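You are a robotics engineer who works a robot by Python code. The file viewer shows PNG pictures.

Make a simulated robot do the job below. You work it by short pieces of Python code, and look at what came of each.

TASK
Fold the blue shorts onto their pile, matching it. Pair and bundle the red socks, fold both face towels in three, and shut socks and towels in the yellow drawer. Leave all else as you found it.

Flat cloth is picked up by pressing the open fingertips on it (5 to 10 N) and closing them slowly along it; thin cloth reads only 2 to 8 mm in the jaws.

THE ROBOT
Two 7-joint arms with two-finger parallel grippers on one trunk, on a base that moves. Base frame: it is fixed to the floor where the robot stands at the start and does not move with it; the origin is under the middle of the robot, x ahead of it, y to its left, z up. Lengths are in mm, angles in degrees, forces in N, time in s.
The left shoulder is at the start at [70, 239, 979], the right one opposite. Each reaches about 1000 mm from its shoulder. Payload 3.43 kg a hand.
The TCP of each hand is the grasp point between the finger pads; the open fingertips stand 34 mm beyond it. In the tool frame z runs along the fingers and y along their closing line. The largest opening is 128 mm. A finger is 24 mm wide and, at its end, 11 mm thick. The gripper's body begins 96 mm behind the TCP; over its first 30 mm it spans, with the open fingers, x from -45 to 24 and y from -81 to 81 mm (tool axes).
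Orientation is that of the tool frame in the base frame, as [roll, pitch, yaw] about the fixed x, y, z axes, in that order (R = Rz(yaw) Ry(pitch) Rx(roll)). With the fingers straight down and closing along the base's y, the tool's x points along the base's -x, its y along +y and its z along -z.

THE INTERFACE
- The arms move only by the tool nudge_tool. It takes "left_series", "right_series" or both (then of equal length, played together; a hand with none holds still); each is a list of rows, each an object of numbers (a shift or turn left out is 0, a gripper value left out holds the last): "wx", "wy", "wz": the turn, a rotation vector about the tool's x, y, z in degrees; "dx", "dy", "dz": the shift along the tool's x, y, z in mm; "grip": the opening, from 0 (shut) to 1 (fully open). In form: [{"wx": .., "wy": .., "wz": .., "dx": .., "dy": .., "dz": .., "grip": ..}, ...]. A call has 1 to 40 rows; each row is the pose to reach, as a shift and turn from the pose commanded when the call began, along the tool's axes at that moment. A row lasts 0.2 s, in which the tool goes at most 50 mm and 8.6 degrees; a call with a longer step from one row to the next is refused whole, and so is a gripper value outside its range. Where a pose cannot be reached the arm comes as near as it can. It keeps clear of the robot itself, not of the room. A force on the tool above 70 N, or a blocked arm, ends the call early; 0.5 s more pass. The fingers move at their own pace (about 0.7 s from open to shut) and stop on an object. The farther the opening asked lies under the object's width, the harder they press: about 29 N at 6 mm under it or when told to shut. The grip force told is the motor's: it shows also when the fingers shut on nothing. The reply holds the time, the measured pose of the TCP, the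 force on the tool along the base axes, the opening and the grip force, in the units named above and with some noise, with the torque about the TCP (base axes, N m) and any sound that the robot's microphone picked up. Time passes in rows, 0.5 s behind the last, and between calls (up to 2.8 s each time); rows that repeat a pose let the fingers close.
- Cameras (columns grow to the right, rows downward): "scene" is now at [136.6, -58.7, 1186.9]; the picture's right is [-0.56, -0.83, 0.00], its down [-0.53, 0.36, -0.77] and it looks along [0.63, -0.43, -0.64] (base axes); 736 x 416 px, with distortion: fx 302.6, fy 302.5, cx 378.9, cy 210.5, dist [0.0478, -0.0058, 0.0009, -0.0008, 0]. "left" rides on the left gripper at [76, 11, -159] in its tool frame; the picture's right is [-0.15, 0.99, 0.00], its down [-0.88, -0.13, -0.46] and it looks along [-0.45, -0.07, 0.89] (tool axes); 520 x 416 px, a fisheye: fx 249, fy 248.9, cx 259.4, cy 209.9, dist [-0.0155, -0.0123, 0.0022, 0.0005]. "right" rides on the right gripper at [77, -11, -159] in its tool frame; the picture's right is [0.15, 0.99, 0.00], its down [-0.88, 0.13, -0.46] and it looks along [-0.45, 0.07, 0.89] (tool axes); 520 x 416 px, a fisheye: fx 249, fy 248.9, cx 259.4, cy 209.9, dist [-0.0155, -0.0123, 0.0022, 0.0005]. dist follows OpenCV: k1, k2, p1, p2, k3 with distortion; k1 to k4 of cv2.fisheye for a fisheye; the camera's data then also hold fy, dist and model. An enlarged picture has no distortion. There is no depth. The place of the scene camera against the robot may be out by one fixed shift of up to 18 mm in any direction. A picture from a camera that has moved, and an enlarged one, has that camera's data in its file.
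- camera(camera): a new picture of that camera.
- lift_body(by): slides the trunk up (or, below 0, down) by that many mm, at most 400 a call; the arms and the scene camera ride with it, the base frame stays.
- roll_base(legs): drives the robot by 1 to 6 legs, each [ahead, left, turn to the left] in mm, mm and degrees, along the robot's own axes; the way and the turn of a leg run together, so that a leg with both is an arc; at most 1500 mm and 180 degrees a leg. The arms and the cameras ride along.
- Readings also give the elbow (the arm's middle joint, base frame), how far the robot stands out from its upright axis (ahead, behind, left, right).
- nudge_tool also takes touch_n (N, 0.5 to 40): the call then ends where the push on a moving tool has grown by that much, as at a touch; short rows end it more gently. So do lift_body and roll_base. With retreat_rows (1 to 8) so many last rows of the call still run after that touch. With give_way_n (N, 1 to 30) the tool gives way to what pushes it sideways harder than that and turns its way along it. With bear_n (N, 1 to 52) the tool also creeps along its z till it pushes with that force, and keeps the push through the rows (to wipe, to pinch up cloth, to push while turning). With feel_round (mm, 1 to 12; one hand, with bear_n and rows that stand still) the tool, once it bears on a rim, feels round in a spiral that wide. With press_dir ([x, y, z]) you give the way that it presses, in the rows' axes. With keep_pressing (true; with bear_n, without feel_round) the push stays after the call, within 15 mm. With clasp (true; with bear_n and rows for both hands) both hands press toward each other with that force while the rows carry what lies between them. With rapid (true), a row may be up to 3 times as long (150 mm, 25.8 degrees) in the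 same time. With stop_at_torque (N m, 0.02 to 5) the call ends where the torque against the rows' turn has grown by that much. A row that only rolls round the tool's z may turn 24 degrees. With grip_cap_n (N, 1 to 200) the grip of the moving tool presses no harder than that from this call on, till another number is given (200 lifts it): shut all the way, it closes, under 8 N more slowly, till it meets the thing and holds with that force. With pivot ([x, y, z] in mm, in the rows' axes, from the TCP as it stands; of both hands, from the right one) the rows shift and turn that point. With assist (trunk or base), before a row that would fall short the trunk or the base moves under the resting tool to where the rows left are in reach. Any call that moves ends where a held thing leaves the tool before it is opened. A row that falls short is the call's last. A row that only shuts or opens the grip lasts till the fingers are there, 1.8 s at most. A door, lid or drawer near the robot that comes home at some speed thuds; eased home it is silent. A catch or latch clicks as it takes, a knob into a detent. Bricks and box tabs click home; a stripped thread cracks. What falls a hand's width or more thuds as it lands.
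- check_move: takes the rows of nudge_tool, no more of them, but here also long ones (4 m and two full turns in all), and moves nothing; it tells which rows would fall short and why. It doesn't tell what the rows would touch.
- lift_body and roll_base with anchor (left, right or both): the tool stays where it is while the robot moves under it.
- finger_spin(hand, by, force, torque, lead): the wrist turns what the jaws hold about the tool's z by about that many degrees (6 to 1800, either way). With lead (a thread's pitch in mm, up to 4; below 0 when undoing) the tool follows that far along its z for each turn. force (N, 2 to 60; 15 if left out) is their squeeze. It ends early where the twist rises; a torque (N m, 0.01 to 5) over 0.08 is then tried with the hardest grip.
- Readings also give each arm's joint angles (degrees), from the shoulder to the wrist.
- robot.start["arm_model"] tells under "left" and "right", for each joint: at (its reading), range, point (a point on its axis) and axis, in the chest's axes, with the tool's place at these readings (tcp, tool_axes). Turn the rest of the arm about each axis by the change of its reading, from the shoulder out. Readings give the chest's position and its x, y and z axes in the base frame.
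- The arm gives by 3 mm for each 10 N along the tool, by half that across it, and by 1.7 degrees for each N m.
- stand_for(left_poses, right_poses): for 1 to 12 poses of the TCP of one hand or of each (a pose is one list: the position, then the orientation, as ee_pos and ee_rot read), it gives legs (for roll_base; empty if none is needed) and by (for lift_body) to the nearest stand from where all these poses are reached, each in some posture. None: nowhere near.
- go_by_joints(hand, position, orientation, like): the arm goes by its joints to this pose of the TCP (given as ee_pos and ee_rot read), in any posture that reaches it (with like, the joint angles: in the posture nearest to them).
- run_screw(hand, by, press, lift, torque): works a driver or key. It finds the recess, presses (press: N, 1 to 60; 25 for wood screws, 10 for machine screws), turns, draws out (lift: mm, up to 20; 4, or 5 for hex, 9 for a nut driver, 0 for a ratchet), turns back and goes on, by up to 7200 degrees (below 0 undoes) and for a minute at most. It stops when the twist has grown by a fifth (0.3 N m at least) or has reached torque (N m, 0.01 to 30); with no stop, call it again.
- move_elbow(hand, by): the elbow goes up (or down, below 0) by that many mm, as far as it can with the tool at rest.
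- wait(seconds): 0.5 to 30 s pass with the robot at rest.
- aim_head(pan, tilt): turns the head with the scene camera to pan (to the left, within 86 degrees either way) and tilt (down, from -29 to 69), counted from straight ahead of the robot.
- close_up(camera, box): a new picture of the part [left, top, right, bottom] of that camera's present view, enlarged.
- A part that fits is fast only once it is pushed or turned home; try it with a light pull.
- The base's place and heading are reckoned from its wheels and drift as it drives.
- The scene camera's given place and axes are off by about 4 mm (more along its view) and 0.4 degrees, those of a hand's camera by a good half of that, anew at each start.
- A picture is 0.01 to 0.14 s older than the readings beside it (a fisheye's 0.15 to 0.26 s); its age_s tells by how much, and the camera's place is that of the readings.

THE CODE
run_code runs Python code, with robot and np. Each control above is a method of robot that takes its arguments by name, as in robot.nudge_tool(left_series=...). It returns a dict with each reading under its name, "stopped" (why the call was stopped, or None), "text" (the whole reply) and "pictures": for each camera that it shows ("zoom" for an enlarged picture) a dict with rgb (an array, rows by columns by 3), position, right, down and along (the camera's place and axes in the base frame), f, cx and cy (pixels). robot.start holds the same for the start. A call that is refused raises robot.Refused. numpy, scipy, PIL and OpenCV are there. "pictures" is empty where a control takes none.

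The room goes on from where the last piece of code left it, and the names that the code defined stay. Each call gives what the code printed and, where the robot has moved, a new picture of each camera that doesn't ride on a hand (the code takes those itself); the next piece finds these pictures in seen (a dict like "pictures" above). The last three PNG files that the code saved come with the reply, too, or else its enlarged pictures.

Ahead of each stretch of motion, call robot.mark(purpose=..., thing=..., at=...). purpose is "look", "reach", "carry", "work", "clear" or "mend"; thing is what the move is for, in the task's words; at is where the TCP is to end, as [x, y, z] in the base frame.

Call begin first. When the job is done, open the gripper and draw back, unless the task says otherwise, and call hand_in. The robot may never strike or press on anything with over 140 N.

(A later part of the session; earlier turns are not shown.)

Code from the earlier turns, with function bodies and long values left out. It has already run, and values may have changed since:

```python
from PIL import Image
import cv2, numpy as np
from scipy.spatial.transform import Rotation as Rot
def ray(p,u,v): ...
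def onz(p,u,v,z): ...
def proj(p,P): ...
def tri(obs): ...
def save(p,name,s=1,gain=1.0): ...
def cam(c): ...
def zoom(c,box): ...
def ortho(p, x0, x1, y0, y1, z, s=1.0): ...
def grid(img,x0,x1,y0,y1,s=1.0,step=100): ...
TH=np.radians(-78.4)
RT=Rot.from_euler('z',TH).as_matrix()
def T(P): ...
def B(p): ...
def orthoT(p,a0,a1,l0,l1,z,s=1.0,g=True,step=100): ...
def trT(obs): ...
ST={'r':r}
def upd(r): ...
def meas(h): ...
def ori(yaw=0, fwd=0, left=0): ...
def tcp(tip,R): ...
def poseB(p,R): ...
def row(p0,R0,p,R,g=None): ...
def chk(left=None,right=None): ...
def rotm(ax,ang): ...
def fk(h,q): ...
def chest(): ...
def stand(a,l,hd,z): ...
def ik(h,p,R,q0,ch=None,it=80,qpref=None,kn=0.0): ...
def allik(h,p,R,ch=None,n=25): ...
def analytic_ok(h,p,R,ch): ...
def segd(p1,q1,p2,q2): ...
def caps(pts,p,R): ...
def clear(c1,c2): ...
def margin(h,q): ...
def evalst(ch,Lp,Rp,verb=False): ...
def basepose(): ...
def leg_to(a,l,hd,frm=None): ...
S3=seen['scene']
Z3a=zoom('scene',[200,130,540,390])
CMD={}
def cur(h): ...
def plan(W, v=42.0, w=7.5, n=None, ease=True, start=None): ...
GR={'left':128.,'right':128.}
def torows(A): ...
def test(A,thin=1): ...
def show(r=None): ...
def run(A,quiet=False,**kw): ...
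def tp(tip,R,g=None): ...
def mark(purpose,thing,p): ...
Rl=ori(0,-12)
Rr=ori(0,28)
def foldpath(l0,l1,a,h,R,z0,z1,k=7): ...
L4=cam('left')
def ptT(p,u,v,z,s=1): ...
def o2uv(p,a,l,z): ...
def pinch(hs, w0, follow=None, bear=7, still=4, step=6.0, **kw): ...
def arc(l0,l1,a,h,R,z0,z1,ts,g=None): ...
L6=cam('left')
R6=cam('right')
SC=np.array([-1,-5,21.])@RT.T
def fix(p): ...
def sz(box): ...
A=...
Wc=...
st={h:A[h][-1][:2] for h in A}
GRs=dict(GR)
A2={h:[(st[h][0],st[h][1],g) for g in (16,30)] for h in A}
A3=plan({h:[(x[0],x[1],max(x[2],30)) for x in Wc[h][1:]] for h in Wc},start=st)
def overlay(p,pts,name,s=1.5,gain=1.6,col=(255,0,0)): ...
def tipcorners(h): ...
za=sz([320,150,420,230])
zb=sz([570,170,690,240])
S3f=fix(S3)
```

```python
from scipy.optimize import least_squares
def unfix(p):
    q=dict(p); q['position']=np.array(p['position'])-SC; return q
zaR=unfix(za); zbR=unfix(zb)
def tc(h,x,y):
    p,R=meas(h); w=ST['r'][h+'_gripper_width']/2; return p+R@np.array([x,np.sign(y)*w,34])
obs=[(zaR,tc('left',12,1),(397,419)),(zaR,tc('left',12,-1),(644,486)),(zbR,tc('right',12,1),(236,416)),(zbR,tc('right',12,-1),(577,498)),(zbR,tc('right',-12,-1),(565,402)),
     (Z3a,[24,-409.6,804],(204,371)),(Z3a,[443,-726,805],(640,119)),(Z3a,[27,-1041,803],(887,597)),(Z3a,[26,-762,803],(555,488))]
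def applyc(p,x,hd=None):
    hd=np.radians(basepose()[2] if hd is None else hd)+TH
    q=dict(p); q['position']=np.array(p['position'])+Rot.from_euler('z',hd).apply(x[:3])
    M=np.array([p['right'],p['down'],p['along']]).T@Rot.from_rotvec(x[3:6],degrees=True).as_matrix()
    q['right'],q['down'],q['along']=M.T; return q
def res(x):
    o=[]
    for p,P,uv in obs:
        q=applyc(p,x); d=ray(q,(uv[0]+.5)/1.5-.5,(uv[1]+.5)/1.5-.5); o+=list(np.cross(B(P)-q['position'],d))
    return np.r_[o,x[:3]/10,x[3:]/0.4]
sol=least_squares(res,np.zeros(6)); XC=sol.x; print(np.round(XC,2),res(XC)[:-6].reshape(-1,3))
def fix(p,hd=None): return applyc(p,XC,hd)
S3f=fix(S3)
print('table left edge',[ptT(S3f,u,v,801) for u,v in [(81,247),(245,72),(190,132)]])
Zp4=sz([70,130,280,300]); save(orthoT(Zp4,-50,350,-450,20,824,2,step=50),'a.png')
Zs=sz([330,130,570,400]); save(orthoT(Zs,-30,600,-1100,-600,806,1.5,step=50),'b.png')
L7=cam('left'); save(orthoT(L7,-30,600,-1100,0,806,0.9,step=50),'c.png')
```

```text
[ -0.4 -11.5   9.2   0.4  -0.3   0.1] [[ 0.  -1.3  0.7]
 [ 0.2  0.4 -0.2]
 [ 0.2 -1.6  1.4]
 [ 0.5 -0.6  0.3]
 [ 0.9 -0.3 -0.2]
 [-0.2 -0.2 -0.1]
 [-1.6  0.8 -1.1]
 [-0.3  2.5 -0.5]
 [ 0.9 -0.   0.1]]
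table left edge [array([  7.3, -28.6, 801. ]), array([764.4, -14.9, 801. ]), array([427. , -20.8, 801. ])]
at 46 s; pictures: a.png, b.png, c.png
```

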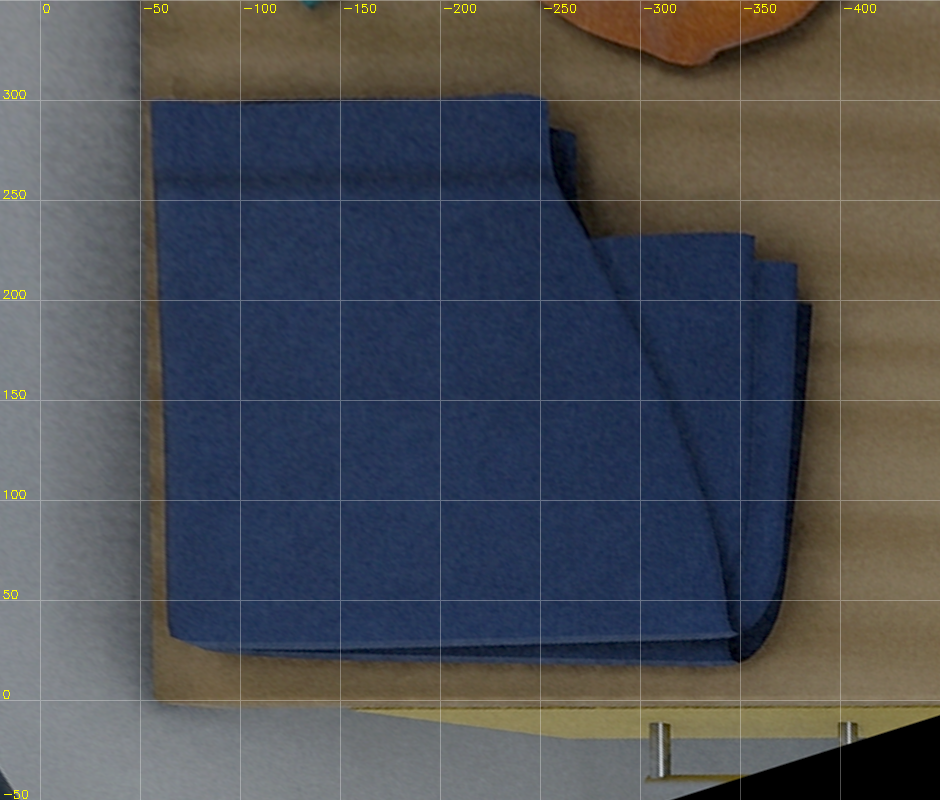

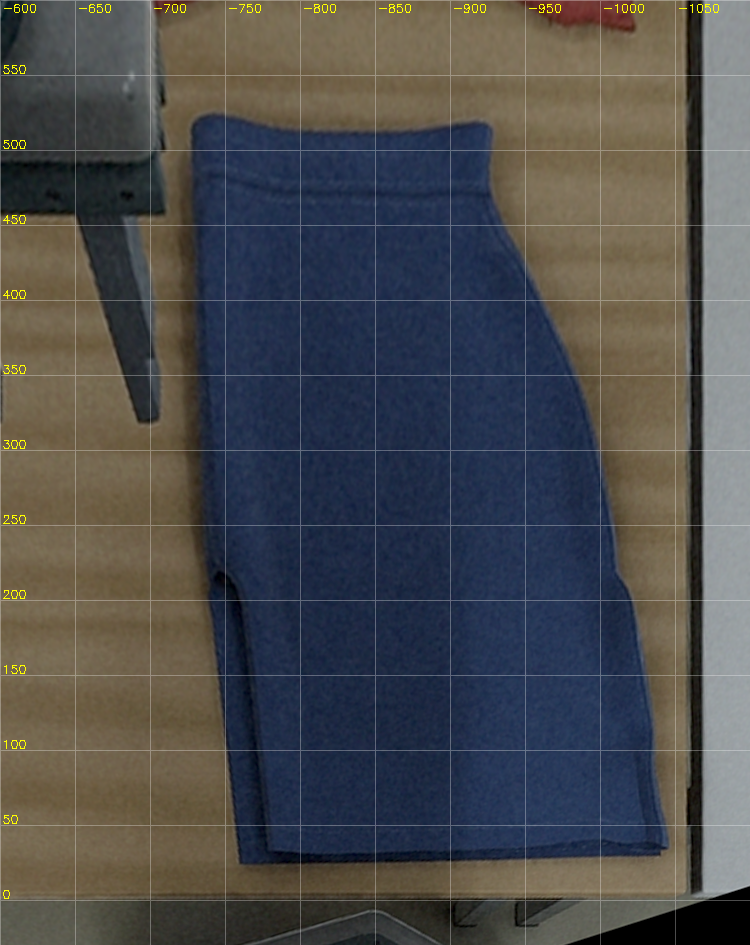

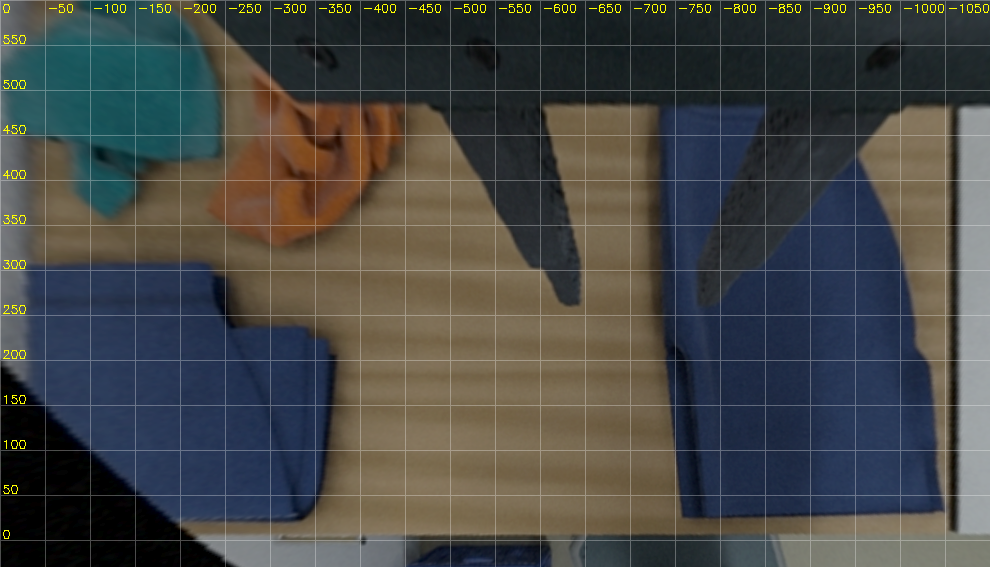

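```python
print('crate',trT([(L4,487/2,115/2),(L6,752/2,117/2)]),trT([(L4,697/2,100/2),(L6,901/2,136/2)]),[ptT(L4,497,146,0,2),ptT(L6,752,142,0,2)])
print('feet',[ptT(fix(Z3a),u,v,z,1.5) for u,v,z in [(706,595,25),(758,615,25),(722,602,25)]])
CR=np.array([-268,-450.]); 
def basepoly(a,l,hd):
    pts=np.array([[277,110],[110,277],[-110,277],[-277,110],[-277,-110],[-110,-277],[110,-277],[277,-110.]])*1.02
    h=np.radians(hd); return pts@np.array([[np.cos(h),np.sin(h)],[-np.sin(h),np.cos(h)]])+[a,l]
def baseclear(a,l,hd):
    P=basepoly(a,l,hd); P=np.vstack([P+(np.roll(P,-1,0)-P)*t for t in np.linspace(0,1,20)])
    def dbox(a0,a1,l0,l1): return np.hypot(np.maximum(0,np.maximum(a0-P[:,0],P[:,0]-a1)),np.maximum(0,np.maximum(l0-P[:,1],P[:,1]-l1))).min()
    return round(dbox(-860,-262,-458,0)),round(dbox(55,760,-1130,-985))
print(baseclear(*basepose()))
def ori2(yaw,fwd,left): return Rot.from_rotvec([0,-np.radians(fwd),0]).as_matrix()@ori(yaw,0,left)
def wallc(c): return min(min(-12-a[0][1],-12-a[1][1])-a[2] for a in c)
def evalst(ch,Lp,Rp,verb=False,ql=None,qr=None):
    ql=np.array(ST['r']['left_joint angles'] if ql is None else ql,float);qr=np.array(ST['r']['right_joint angles'] if qr is None else qr,float);worst=0;mc=999;mm=99;mw=999
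    for (pl,Rl,*_),(pr,Rr,*_) in zip(Lp,Rp):
        ql,el,ptl=ik('left',pl,Rl,ql,ch,it=45,kn=0.05); qr,er,ptr=ik('right',pr,Rr,qr,ch,it=45,kn=0.05)
        cl=caps(ptl,pl,Rl); c=clear(cl,caps(ptr,pr,Rr)); worst=max(worst,el,er); mc=min(mc,c); mm=min(mm,margin('left',ql),margin('right',qr)); mw=min(mw,wallc(cl))
        if verb: print(np.round(ql),round(el),np.round(qr),round(er),round(c),round(wallc(cl)),np.round(ptl[3]),np.round(ptr[3]))
    return worst,mc,mm,mw
def carry(dl,fe=35):
    return [tp([240,-765+dl,805],ori2(-90,0,5)),tp([240,-765+dl,1105],ori2(-90,8,10)),tp([270,-430+dl,1110],ori2(-90,12,16)),tp([295,-94+dl,1095],ori2(-90,15,22)),tp([140,-94+dl,980],ori2(-90,25,22)),tp([46,-94+dl,842],ori2(-90,fe,22))]
res_=[]
for a in (-270,-230,-190):
  for l in (-780,-810,-840):
    for hd in (26,34,42):
      if min(baseclear(a,l,hd))<20: continue
      for z in (1290,1360):
        res_.append((evalst(stand(a,l,hd,z),carry(0),carry(-222)),a,l,hd,z,baseclear(a,l,hd)))
res_.sort(key=lambda x:(round(x[0][0]),-x[0][2]))
for x in res_[:10]: print(np.array(x[0]),x[1:])
x=res_[0]; evalst(stand(*x[1:5]),carry(0),carry(-222),True)
```

```text
crate (array([-302.6, -451.4,  106. ]), [2.9, 2.9]) (array([-273.1,  -76.9,  187.2]), [1.8, 1.8]) [array([-271.6, -446.2,    0. ]), array([-271.4, -412.2,    0. ])]
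feet [array([  80.4, -997.8,   25. ]), array([   77.6, -1089.1,    25. ]), array([   78.2, -1026.4,    25. ])]
(103, 38)
[21.1 41.   2.  58. ] (-270, -810, 26, 1290, (49, 85))
[22.6 41.   2.  58. ] (-270, -810, 26, 1360, (49, 85))
[45.2 41.   2.  58. ] (-270, -810, 34, 1290, (55, 73))
[53.9 41.   2.  58. ] (-270, -840, 34, 1290, (85, 68))
[54.7 41.   2.  58. ] (-270, -780, 34, 1360, (25, 81))
[70.3 41.   2.  58. ] (-270, -810, 34, 1360, (55, 73))
[72.5 41.   2.  37.2] (-230, -780, 26, 1290, (21, 57))
[76. 41.  2. 58.] (-230, -810, 26, 1290, (50, 47))
[76.8 41.   2.  58. ] (-270, -840, 26, 1290, (79, 75))
[79.2 41.   2.  58. ] (-270, -840, 34, 1360, (85, 68))
[ 61. -10. -89.  78.  58. -95. -28.] 0 [  36.   75.  -69.  127. -119.   68.  -10.] 0 55 421 [  59. -503. 1089.] [  156. -1318.  1186.]
[  97.  -11.  -85.   92.   87. -101.  -12.] 0 [ 47.  85. -28. 142. -83.  93.  -9.] 3 53 407 [ 104. -489. 1345.] [  132. -1352.  1279.]
[  91.   23.  -81.  101.   74. -105.  -40.] 0 [ 93.  37. -81. 124. -99.  87.  21.] 0 48 179 [ -11. -261. 1306.] [  320. -1045.  1316.]
[ 79.  36. -61.  72.  51. -95. -87.] 0 [ 98.  -4. -95.  69. -99.  68.   9.] 0 41 58 [ -94. -200. 1240.] [ 246. -755. 1348.]
[ 54.  62. -55. 107.  48. -79. -71.] 0 [  87.  -13. -100.   88. -126.   78.   38.] 0 41 58 [-299. -151. 1173.] [ 207. -702. 1265.]
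[ 27.  73. -55. 111.  26. -48. -52.] 0 [  62.  -21. -105.   81. -155.   90.   40.] 21 41 58 [-414. -165. 1163.] [ 119. -682. 1101.]
at 46 s; pictures: none, as the robot has not moved
```

```python
def carry(dl,fe=28,le=22):
    return [tp([240,-765+dl,805],ori2(-90,0,4)),tp([245,-700+dl,1100],ori2(-90,6,10)),tp([275,-430+dl,1110],ori2(-90,10,le*.75)),tp([295,-94+dl,1095],ori2(-90,12,le)),tp([140,-94+dl,980],ori2(-90,20,le)),tp([46,-94+dl,842],ori2(-90,fe,le))]
res_=[]
for a in (-340,-310,-280):
  for l in (-785,-810):
    for hd in (20,26,32):
      if min(baseclear(a,l,hd))<20: continue
      for z in (1290,):
        res_.append((evalst(stand(a,l,hd,z),carry(0),carry(-222,le=26)),a,l,hd,z,baseclear(a,l,hd)))
res_.sort(key=lambda x:(round(x[0][0]),-x[0][2]))
for x in res_[:10]: print(np.array(x[0]),x[1:])
x=res_[0]; evalst(stand(*x[1:5]),carry(0),carry(-222,le=26),True)
def emul(W,a,l,hd,dz=0):
    # poses as they would lie to the robot from another stand
    b=basepose(); Rz=Rot.from_euler('z',b[2]-hd,degrees=True).as_matrix()
    return {h:[(Rz@(np.array(x[0])-[a,l,dz])+[b[0],b[1],0],Rz@x[1],*x[2:]) for x in W[h]] for h in W}
for x in res_[:3]:
    W={'left':[tp([240,-765,900],ori2(-90,0,4))]+carry(0),'right':[tp([240,-987,900],ori2(-90,0,4))]+carry(-222,le=26)}
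    print(x[1:],test(plan(emul(W,*x[1:4])),2))
```

```text
[ 0.  52.7  8.7 58. ] (-310, -810, 26, 1290, (49, 123))
[ 0.  52.7  7.3 48. ] (-340, -785, 20, 1290, (23, 163))
[ 0.  52.7  6.5 52. ] (-310, -785, 26, 1290, (24, 131))
[ 0.  52.7  6.1 42.5] (-310, -785, 20, 1290, (23, 136))
[ 0.  52.7  6.1 58. ] (-340, -810, 26, 1290, (49, 151))
[ 0.  52.7  5.3 58. ] (-280, -810, 26, 1290, (49, 95))
[ 0.  52.7  5.2 46.5] (-280, -785, 26, 1290, (24, 103))
[ 0.  52.7  4.8 58. ] (-340, -810, 20, 1290, (48, 153))
[ 0.  52.7  4.  38. ] (-280, -785, 20, 1290, (23, 109))
[ 0.  52.7  2.9 58. ] (-310, -810, 20, 1290, (48, 126))
[ 60. -13. -85.  69.  56. -94. -36.] 0 [  41.   73.  -70.  121. -115.   70.  -15.] 0 55 444 [  22. -526. 1089.] [  129. -1306.  1182.]
[  93.   -7.  -82.   86.   83. -104.  -24.] 0 [ 67.  71. -48. 134. -87.  99.  -5.] 0 53 370 [  58. -452. 1319.] [  170. -1283.  1249.]
[  90.   17.  -79.   89.   71. -106.  -47.] 0 [ 90.  41. -78. 118. -98.  83.  11.] 0 58 211 [ -23. -293. 1297.] [  277. -1071.  1298.]
[ 81.  27. -58.  57.  46. -95. -94.] 0 [ 96.  -1. -93.  64. -96.  64.   1.] 0 56 58 [ -79. -238. 1247.] [ 219. -771. 1332.]
[ 61.  54. -59.  98.  49. -85. -75.] 0 [  84.   -6.  -96.   87. -126.   72.   32.] 0 56 58 [-279. -158. 1171.] [ 197. -740. 1245.]
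[ 37.  66. -57. 106.  35. -60. -63.] 0 [  62.  -14. -100.   85. -154.   82.   36.] 0 56 58 [-400. -164. 1139.] [ 117. -714. 1099.]
(-310, -810, 26, 1290, (49, 123)) every row is in reach
(-340, -785, 20, 1290, (23, 163)) every row is in reach
(-310, -785, 26, 1290, (24, 131)) every row is in reach
at 46 s; pictures: scene
```

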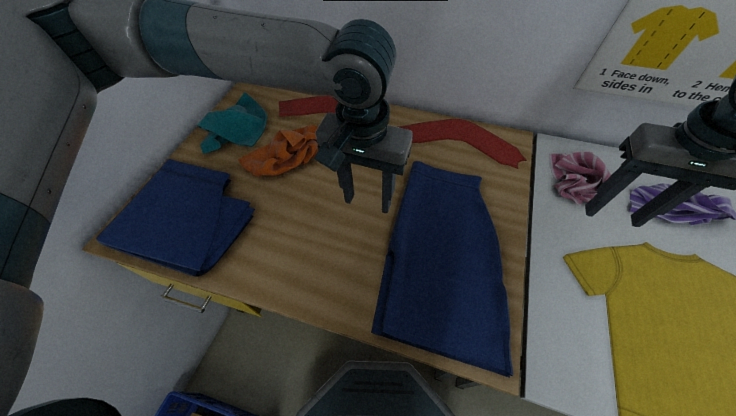

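```python
mark('reach','blue shorts',[236,-778,870])
upd(robot.roll_base(legs=[leg_to(-310,-810,26)])); CMD.clear(); print(ST['r']['stopped'],basepose())
Rg=ori2(-90,0,3)
W={'left':[tp([232,-760,900],ori2(-75,0,3),62),tp([236,-778,838],Rg,62)],'right':[tp([245,-1000,900],ori2(-75,0,3),62),tp([236,-985,838],Rg,62)]}
A=plan(W); t=test(A); print(len(A['left']),t)
if t.startswith('every'):
    run(A)
    L8=cam('left');R8=cam('right')
    save(orthoT(L8,-30,600,-1100,-600,807,1.3,step=50),'a.png');save(orthoT(R8,-30,600,-1100,-600,807,1.3,step=50),'b.png')
    save(orthoT(sz([20,100,280,330]),-50,350,-450,20,824,2,step=50),'c.png')
```

```text
None [-311.4 -812.6   26.1]
16 every row is in reach
t 51.6 stopped: None left joints allow a turn about the tool's z of: [140.0, -210.0] right joints allow a turn about the tool's z of: [180.0, -170.0]
  left tip [ 234.8 -777.4  838.6] z [  -0.    5. -100.] y [100.   0.  -0.] F [0.1 0.1 0.6] w 60.3 0.0 q [  78.  -14. -104.   74.   80.  -79.  -25.] elb [  63. -510. 1197.]
  right tip [ 235.5 -984.4  838.9] z [   0.    5. -100.] y [100.   0.   0.] F [ 0.9 -1.3  0. ] w 60.1 0.2 q [  90.   73. -124.  126. -112.   60.   -5.] elb [  173. -1287.  1275.]
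at 52 s; pictures: scene, a.png, b.png, c.png
```

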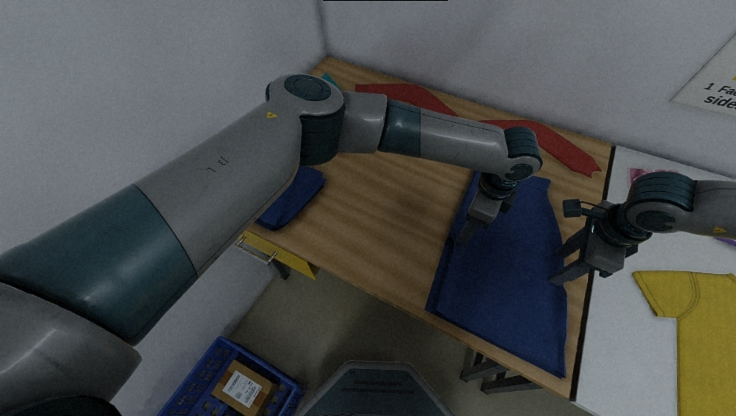

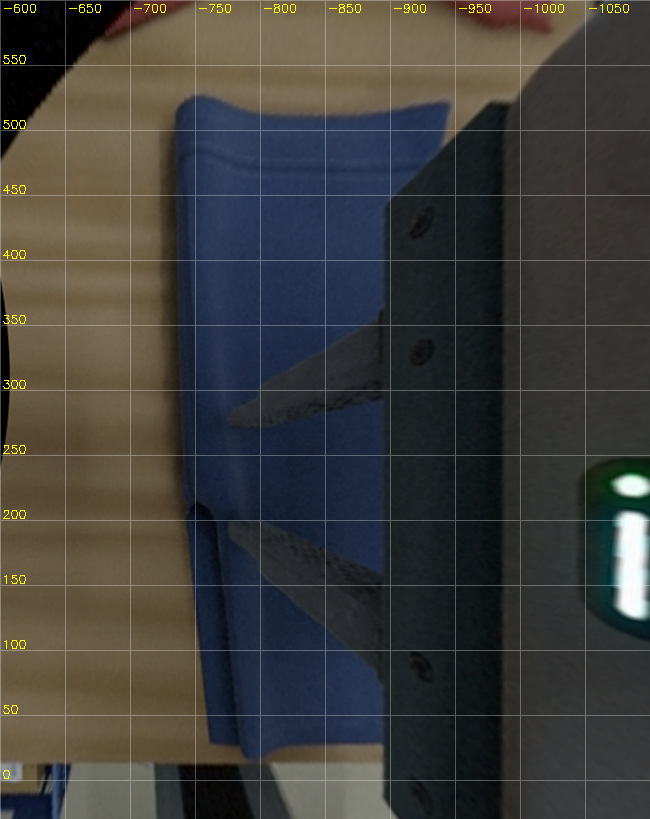

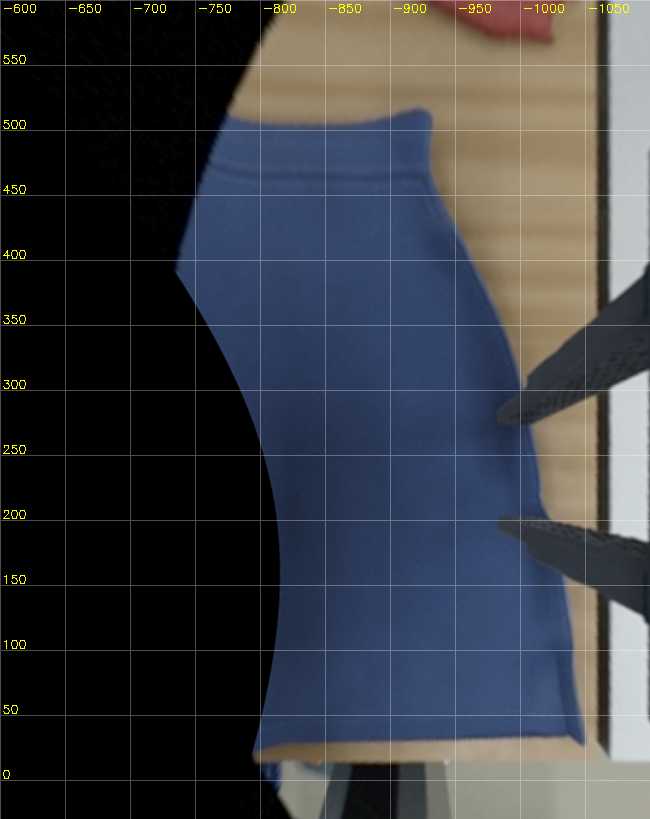

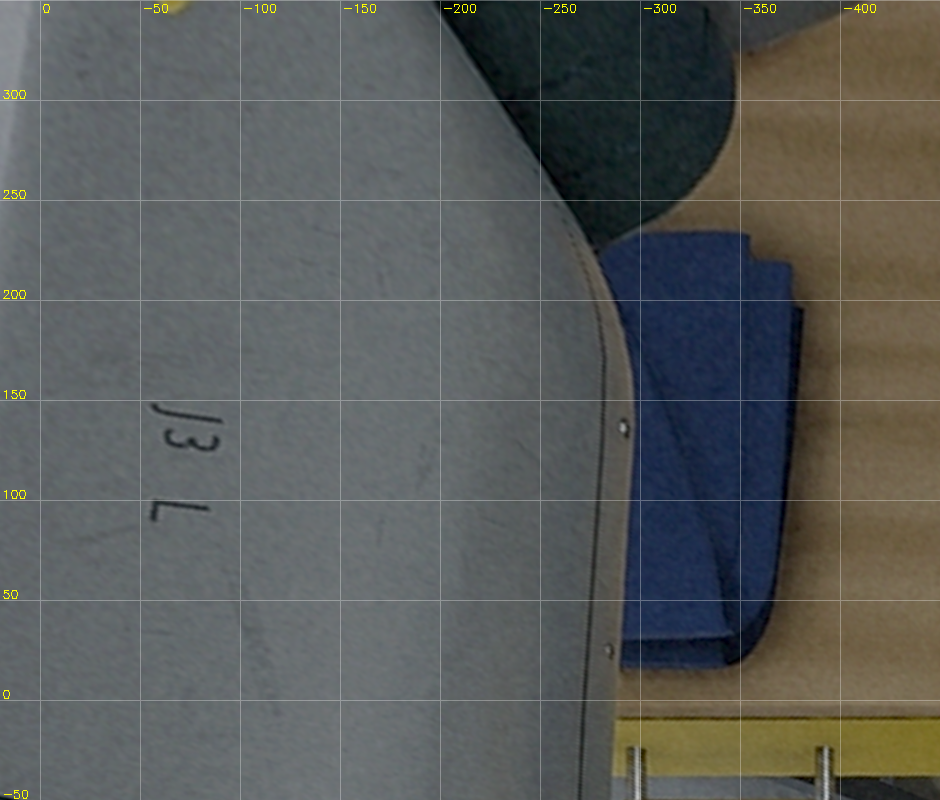

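```python
mark('reach','blue shorts',[235,-781,842])
run(plan({'left':[tp([235,-781,811],Rg)],'right':[tp([235,-988,811],Rg)]},v=14),quiet=True)
mark('work','blue shorts',[235,-781,838])
r=pinch(['left','right'],60,bear=8,still=3)
save(zoom('left',[150,90,370,266]),'a.png',1.3,1.7);save(zoom('right',[150,90,370,266]),'b.png',1.3,1.7);save(sz([410,160,630,390]),'c.png',1.6,1.9)
```

```text
t 57.6 stopped: None left joints allow a turn about the tool's z of: [140.0, -210.0] right joints allow a turn about the tool's z of: [180.0, -170.0]
  left tip [ 234.2 -779.6  804.9] z [  -0.    5. -100.] y [100.   0.  -0.] F [-0.7  0.9  7.7] w 10.3 28.3 q [  74.  -15. -106.   71.   77.  -77.  -26.] elb [  58. -518. 1174.]
  right tip [ 234.9 -986.4  804.4] z [  -0.    5. -100.] y [100.   0.  -0.] F [ 0.6 -1.2  7.4] w 10.1 28.2 q [  85.   71. -124.  123. -115.   56.   -5.] elb [  180. -1278.  1260.]
at 58 s; pictures: scene, a.png, b.png, c.png
```

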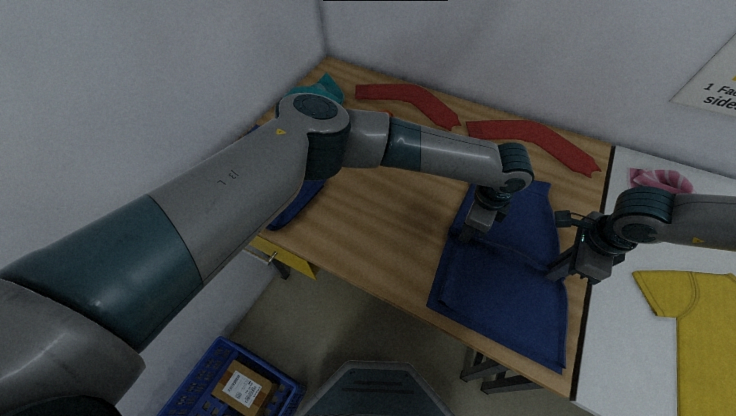

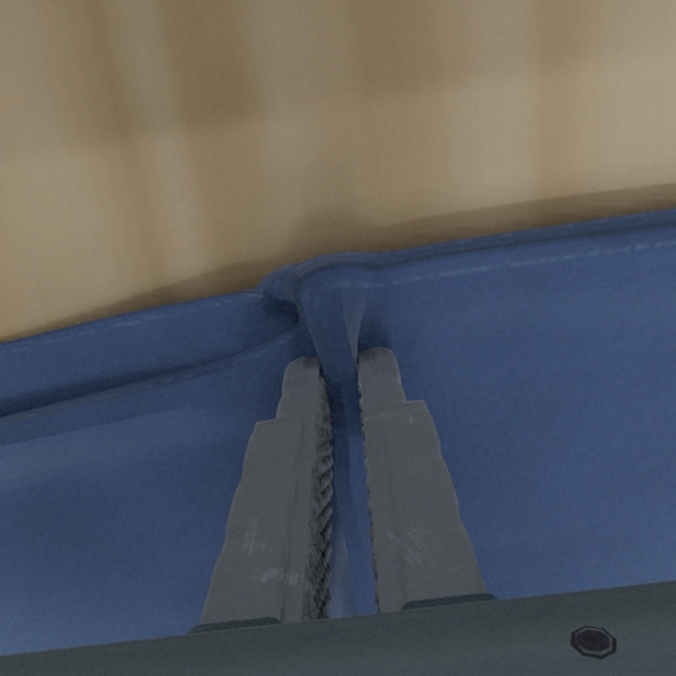

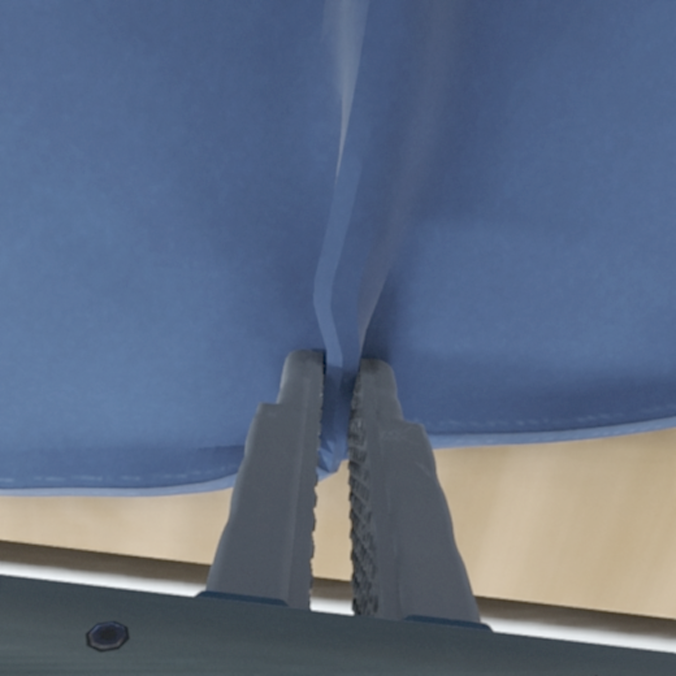

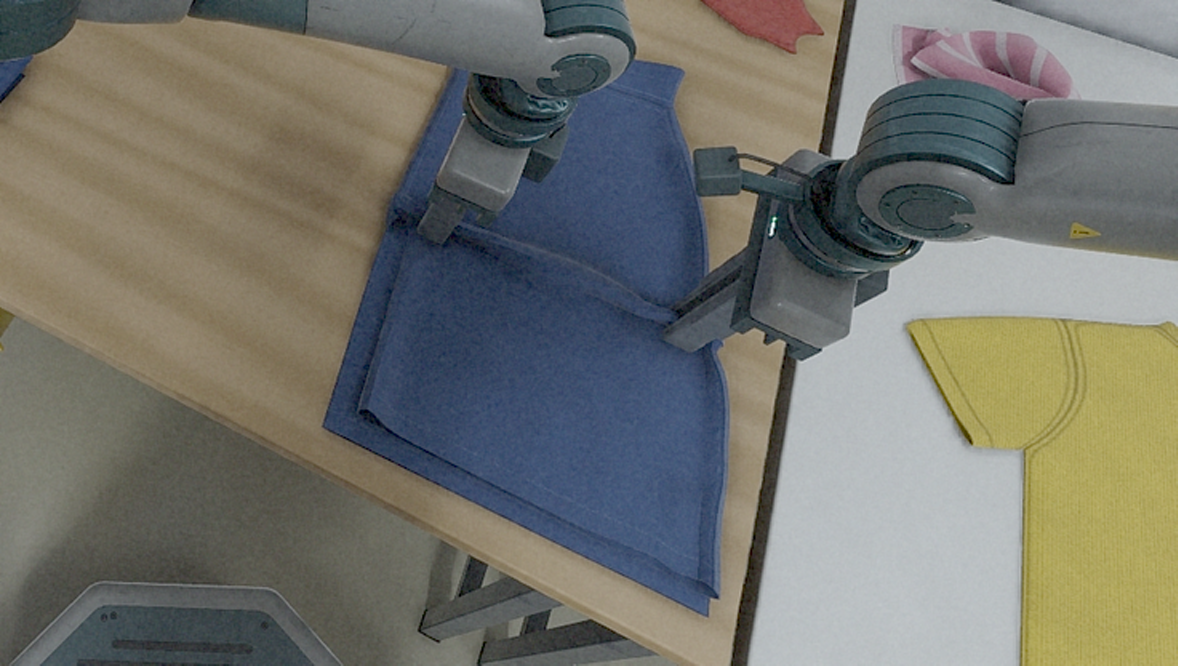

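```python
z=sz([410,160,630,390]); save(orthoT(z,-30,600,-1100,-600,803,1.5,step=50),'a.png')
save(orthoT(cam('left'),-30,600,-1100,-600,803,1.3,step=50),'b.png');save(orthoT(cam('right'),-30,600,-1100,-600,803,1.3,step=50),'c.png')
```

```text
at 58 s; pictures: a.png, b.png, c.png
```

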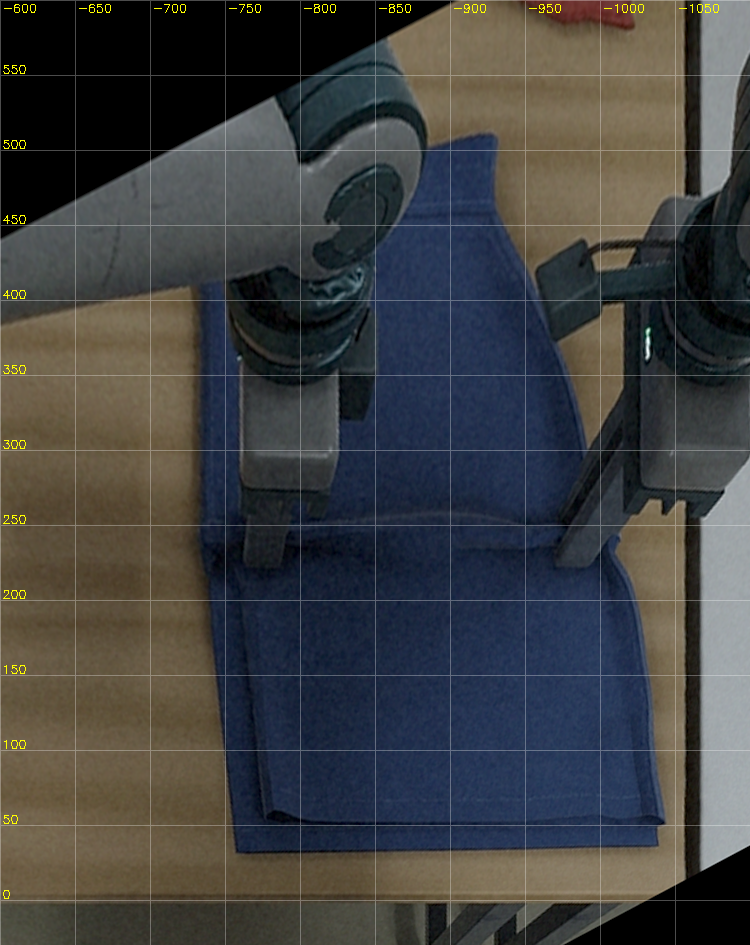

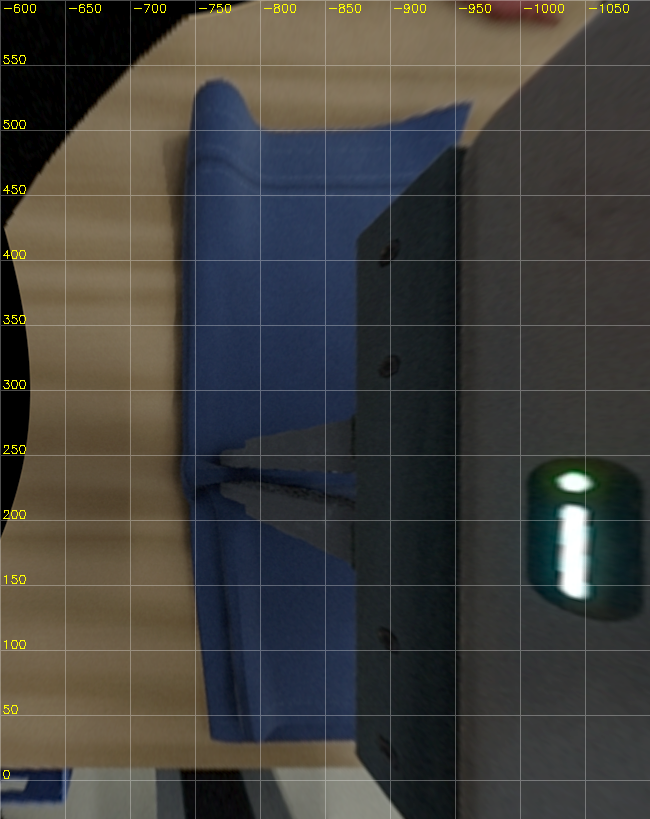

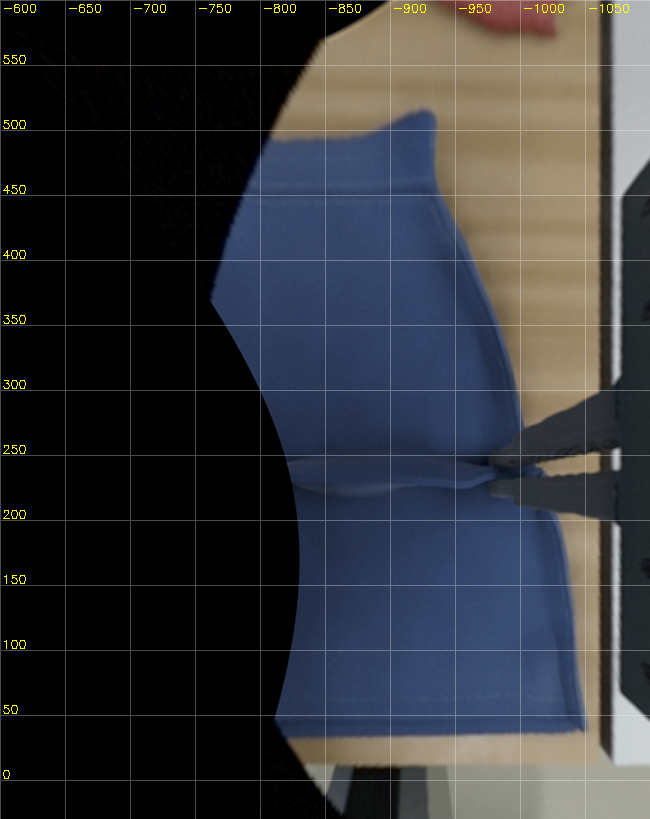

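```python
mark('carry','blue shorts',[46,-105,875])
run(plan({'left':[tp([235,-778,890],ori2(-90,0,4),0)],'right':[tp([235,-985,890],ori2(-90,0,4),0)]},v=18))
save(sz([410,160,630,390]),'c.png',1.6,1.9);save(cam('left'),'a.png',1.6,1.7);save(cam('right'),'b.png',1.6,1.7)
```

```text
t 59.5 stopped: None left joints allow a turn about the tool's z of: [140.0, -200.0] right joints allow a turn about the tool's z of: [180.0, -160.0]
  left tip [ 234.8 -777.7  886.6] z [   0.    7. -100.] y [100.   0.   0.] F [ 0.4 -0.5 -0.8] w 10.1 27.3 q [  81.  -14. -101.   78.   81.  -83.  -23.] elb [  68. -506. 1223.]
  right tip [ 234.3 -985.6  886.8] z [   0.    7. -100.] y [100.  -0.   0.] F [ 0.4 -0.4 -1. ] w 9.9 27.7 q [  93.   77. -118.  130. -106.   66.   -8.] elb [  152. -1308.  1283.]
at 60 s; pictures: scene, c.png, a.png, b.png
```

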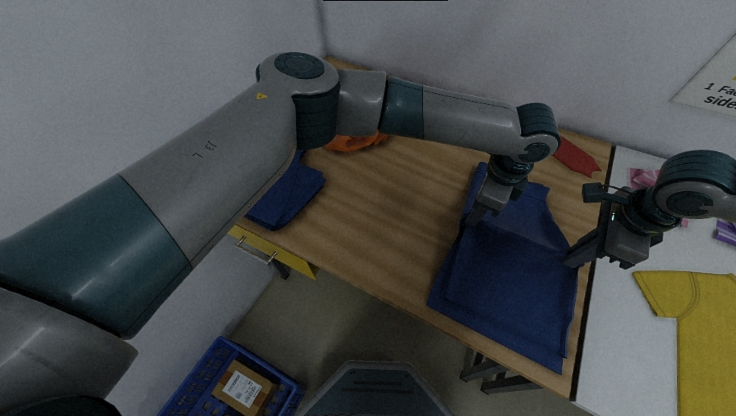

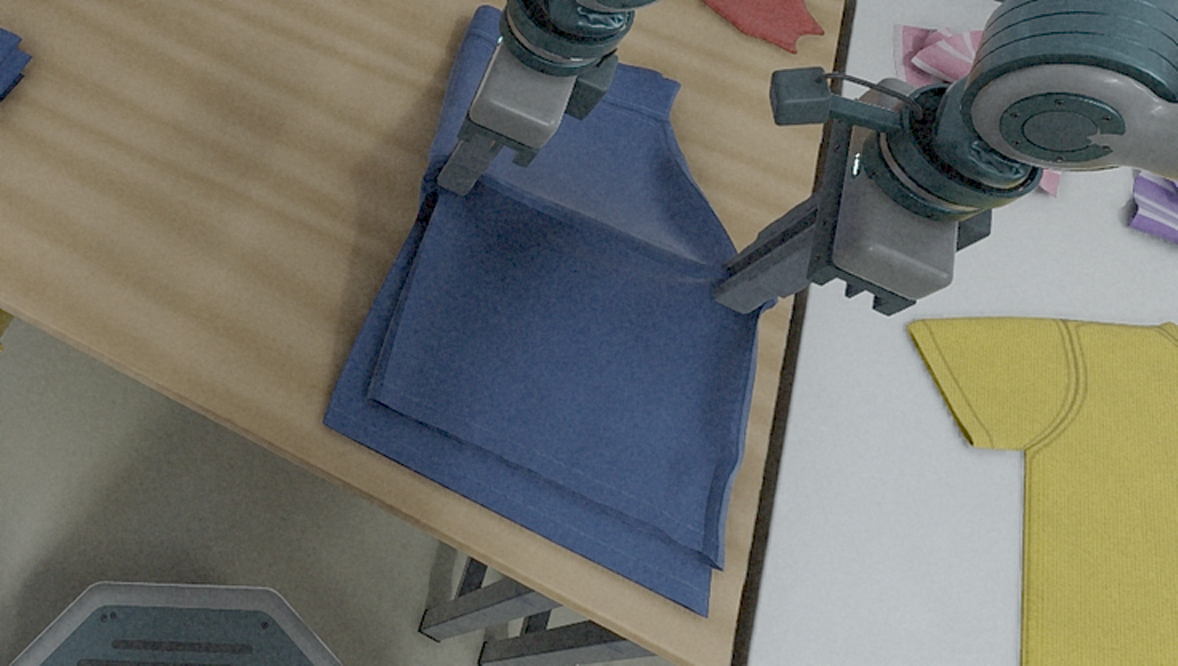

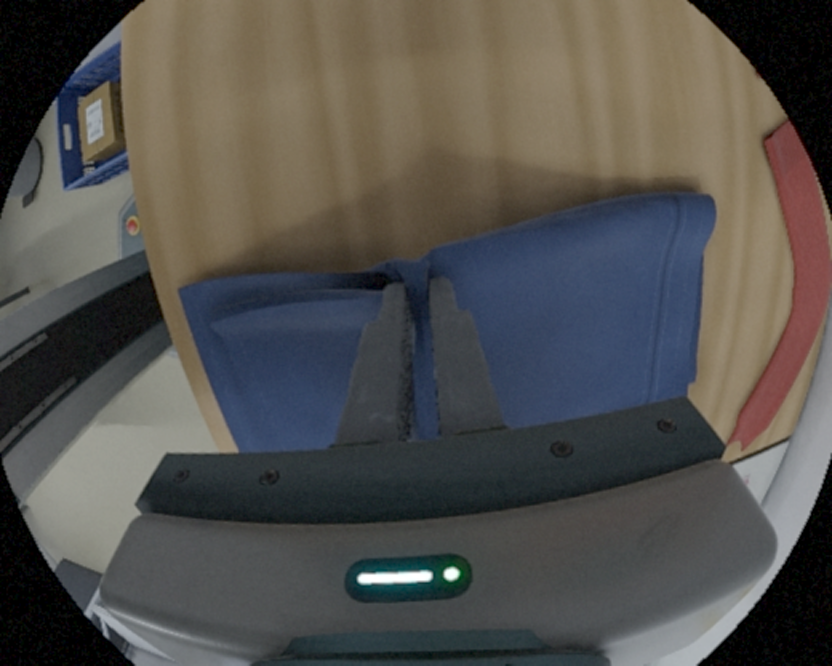

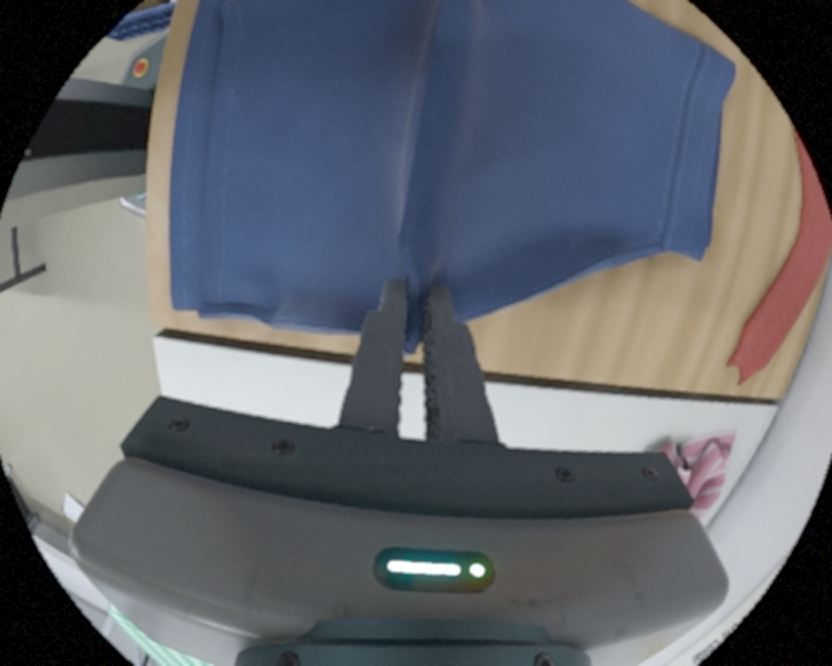

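```python
mark('mend','blue shorts',[235,-781,840])
run(plan({'left':[tp([235,-780,808],Rg,0)],'right':[tp([235,-987,808],Rg,0)]},v=18),quiet=True)
A={h:[(cur(h)[0],cur(h)[1],g) for g in (None,None,18,26,34,42,50,58,64,None)] for h in('left','right')}
run(A,bear_n=4)
z=sz([410,160,630,390]); save(orthoT(z,-30,600,-1100,-600,803,1.5,step=50),'a.png'); save(z,'b.png',1.6,1.9)
```

```text
t 68.7 stopped: None left joints allow a turn about the tool's z of: [140.0, -210.0] right joints allow a turn about the tool's z of: [180.0, -170.0]
  left tip [ 235.3 -779.6  806.1] z [  -0.    5. -100.] y [100.  -0.  -0.] F [1.  0.2 3.3] w 63.2 0.1 q [  75.  -15. -106.   71.   78.  -77.  -26.] elb [  59. -519. 1176.]
  right tip [ 234.1 -987.1  804.9] z [   0.    5. -100.] y [100.  -0.   0.] F [ 1.  -0.7  4. ] w 63.6 0.0 q [  85.   71. -124.  123. -115.   56.   -4.] elb [  178. -1280.  1261.]
at 69 s; pictures: scene, a.png, b.png
```

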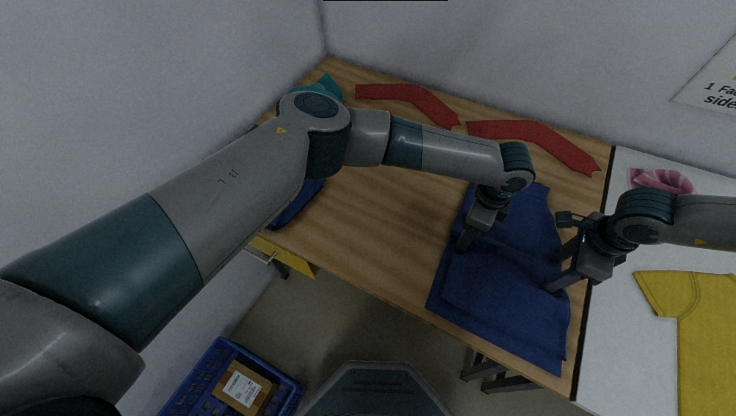

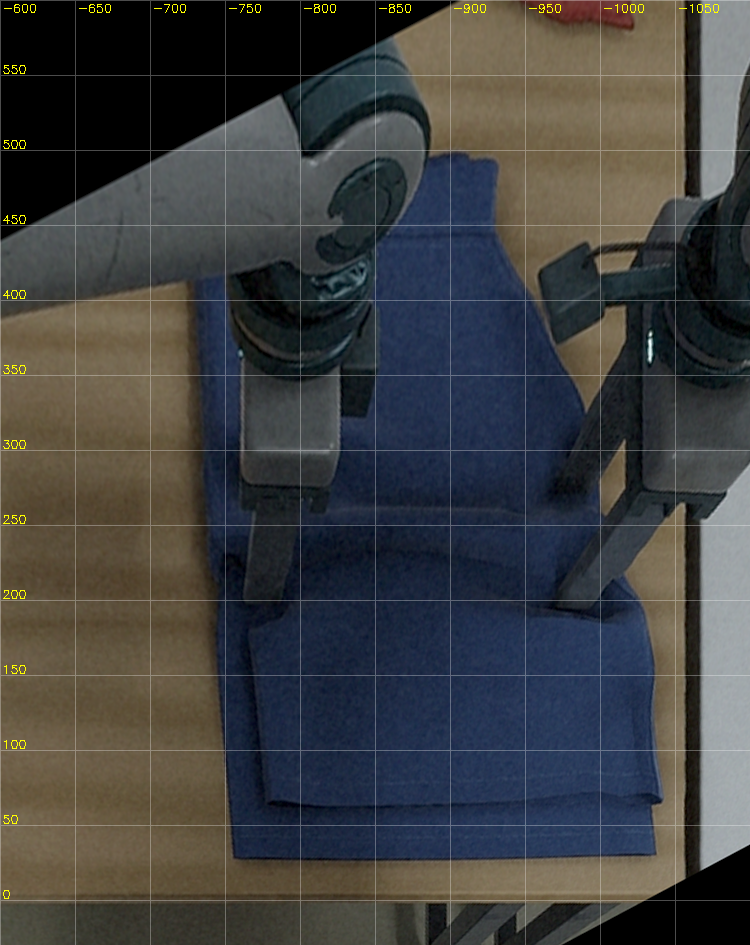

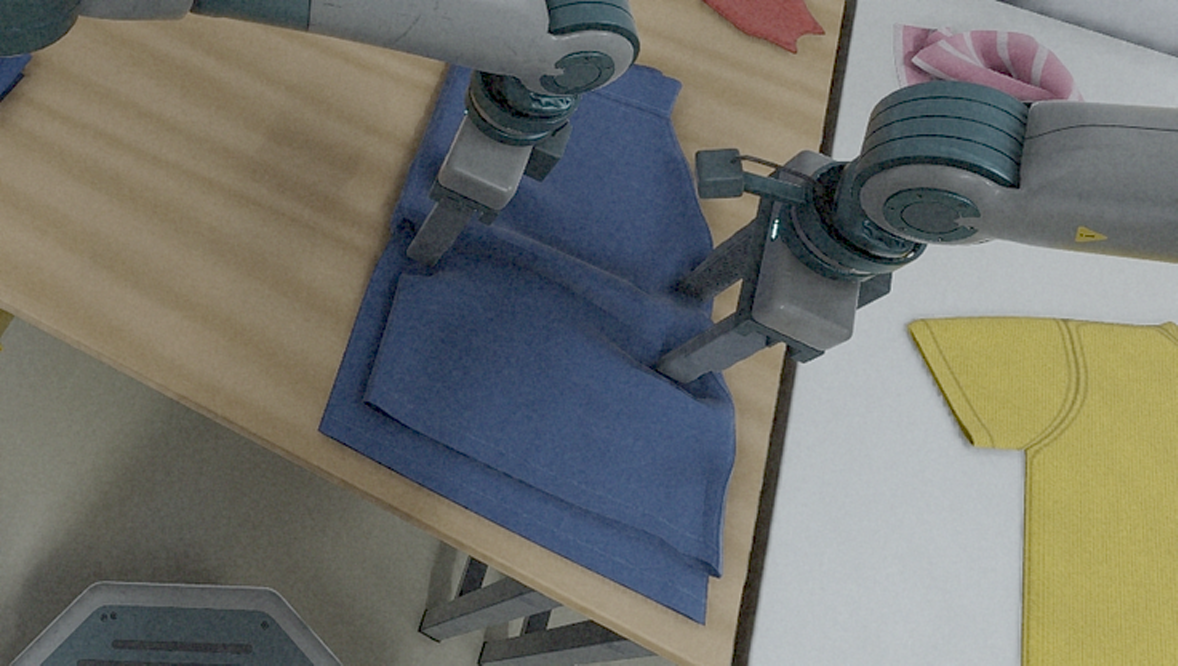

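```python
Rl=ori(0,0,-3);Rr=ori(0,0,3)
W={'left':[tp([232,-779,850],ori2(-85,0,2),60),tp([140,-800,868],ori2(-30,0,-3),48),tp([104,-810,835],Rl,48),tp([102,-810,810],Rl,48)],
   'right':[tp([232,-990,850],ori2(-85,0,3),60),tp([140,-1005,868],ori2(-30,0,5),48),tp([104,-998,835],Rr,48),tp([102,-998,810],Rr,48)]}
A=plan(W); t=test(A); print(len(A['left']),t)
if t.startswith('every'):
    mark('mend','blue shorts',[60,-810,840])
    run(A)
    A={h:[(cur(h)[0]+[-d,0,0],cur(h)[1],None) for d in (0,0,0,5,12,20,28,35,40)] for h in('left','right')}
    run(A,bear_n=4)
    z=sz([410,160,630,390]); save(orthoT(z,-30,600,-1100,-600,803,1.5,step=50),'a.png')
    save(cam('left'),'b.png',1.6,1.7);save(cam('right'),'c.png',1.6,1.7)
```

```text
18 right hand would fall short: row 14, 15, 16 (row 14: joint 4 at its end (1 is at the shoulder); short by 6.0 mm and 4.0 degrees; another posture of the arm reaches the last pose; with assist the robot looks for a place from which the rows are in reach)
at 69 s; pictures: scene
```

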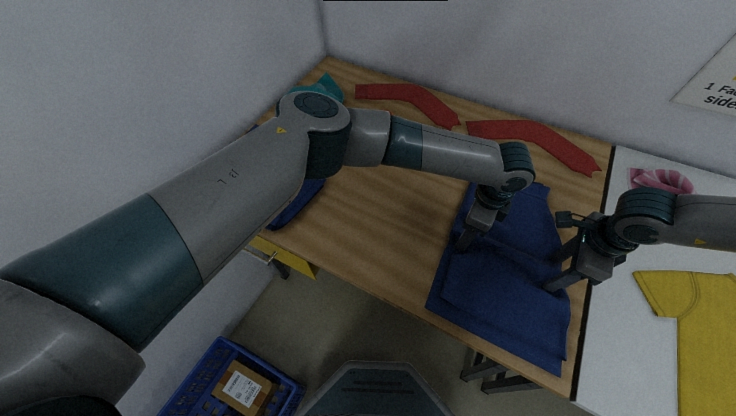

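```python
Rl=ori(0,-16,-2);Rr=ori(0,-20,2)
W={'left':[tp([232,-779,850],ori2(-85,0,2),60),tp([140,-800,868],ori2(-30,-10,-3),48),tp([104,-810,835],Rl,48),tp([102,-810,813],Rl,48)],
   'right':[tp([232,-990,850],ori2(-85,0,3),60),tp([140,-1005,868],ori2(-30,-14,5),48),tp([104,-998,835],Rr,48),tp([102,-998,814],Rr,48)]}
A=plan(W); t=test({h:A[h]+[(A[h][-1][0]+[-42,0,-5],A[h][-1][1],None)] for h in A}); print(len(A['left']),t)
if t.startswith('every'):
    mark('mend','blue shorts',[60,-810,840])
    run(A)
    A={h:[(cur(h)[0]+[-d,0,0],cur(h)[1],None) for d in (0,0,0,5,12,20,28,35,40)] for h in('left','right')}
    run(A,bear_n=4)
    z=sz([410,160,630,390]); save(orthoT(z,-30,600,-1100,-600,803,1.5,step=50),'a.png')
    save(cam('left'),'b.png',1.6,1.7);save(cam('right'),'c.png',1.6,1.7)
```

```text
18 every row is in reach
t 72.9 stopped: None left joints allow a turn about the tool's z of: [240.0, -100.0] right joints allow a turn about the tool's z of: [270.0, -70.0]
  left tip [ 101.5 -810.1  811.1] z [-27.  -3. -96.] y [ -1. 100.  -3.] F [0.  0.5 0.5] w 51.4 0.0 q [  68.  -10. -100.   84.   84.  -85.   71.] elb [  40. -493. 1131.]
  right tip [ 102.5 -997.9  812.9] z [-34.   3. -94.] y [  1. 100.   3.] F [-0.6 -1.   0.1] w 51.2 0.0 q [  80.   73. -122.  128.  -99.   60. -101.] elb [  166. -1292.  1249.]
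t 75.2 stopped: None left joints allow a turn about the tool's z of: [240.0, -100.0] right joints allow a turn about the tool's z of: [260.0, -80.0]
  left tip [  61.4 -810.1  810. ] z [-27.  -3. -96.] y [ -1. 100.  -3.] F [0.5 0.6 0. ] w 51.4 0.0 q [  67.   -8. -102.   92.   82.  -85.   77.] elb [  33. -479. 1122.]
  right tip [  61.7 -998.2  811.2] z [-34.   4. -94.] y [  1. 100.   3.] F [ 0.9 -1.3  0.4] w 51.2 0.1 q [  77.   74. -123.  134. -105.   60.  -94.] elb [  160. -1297.  1242.]
at 75 s; pictures: scene, a.png, b.png, c.png
```

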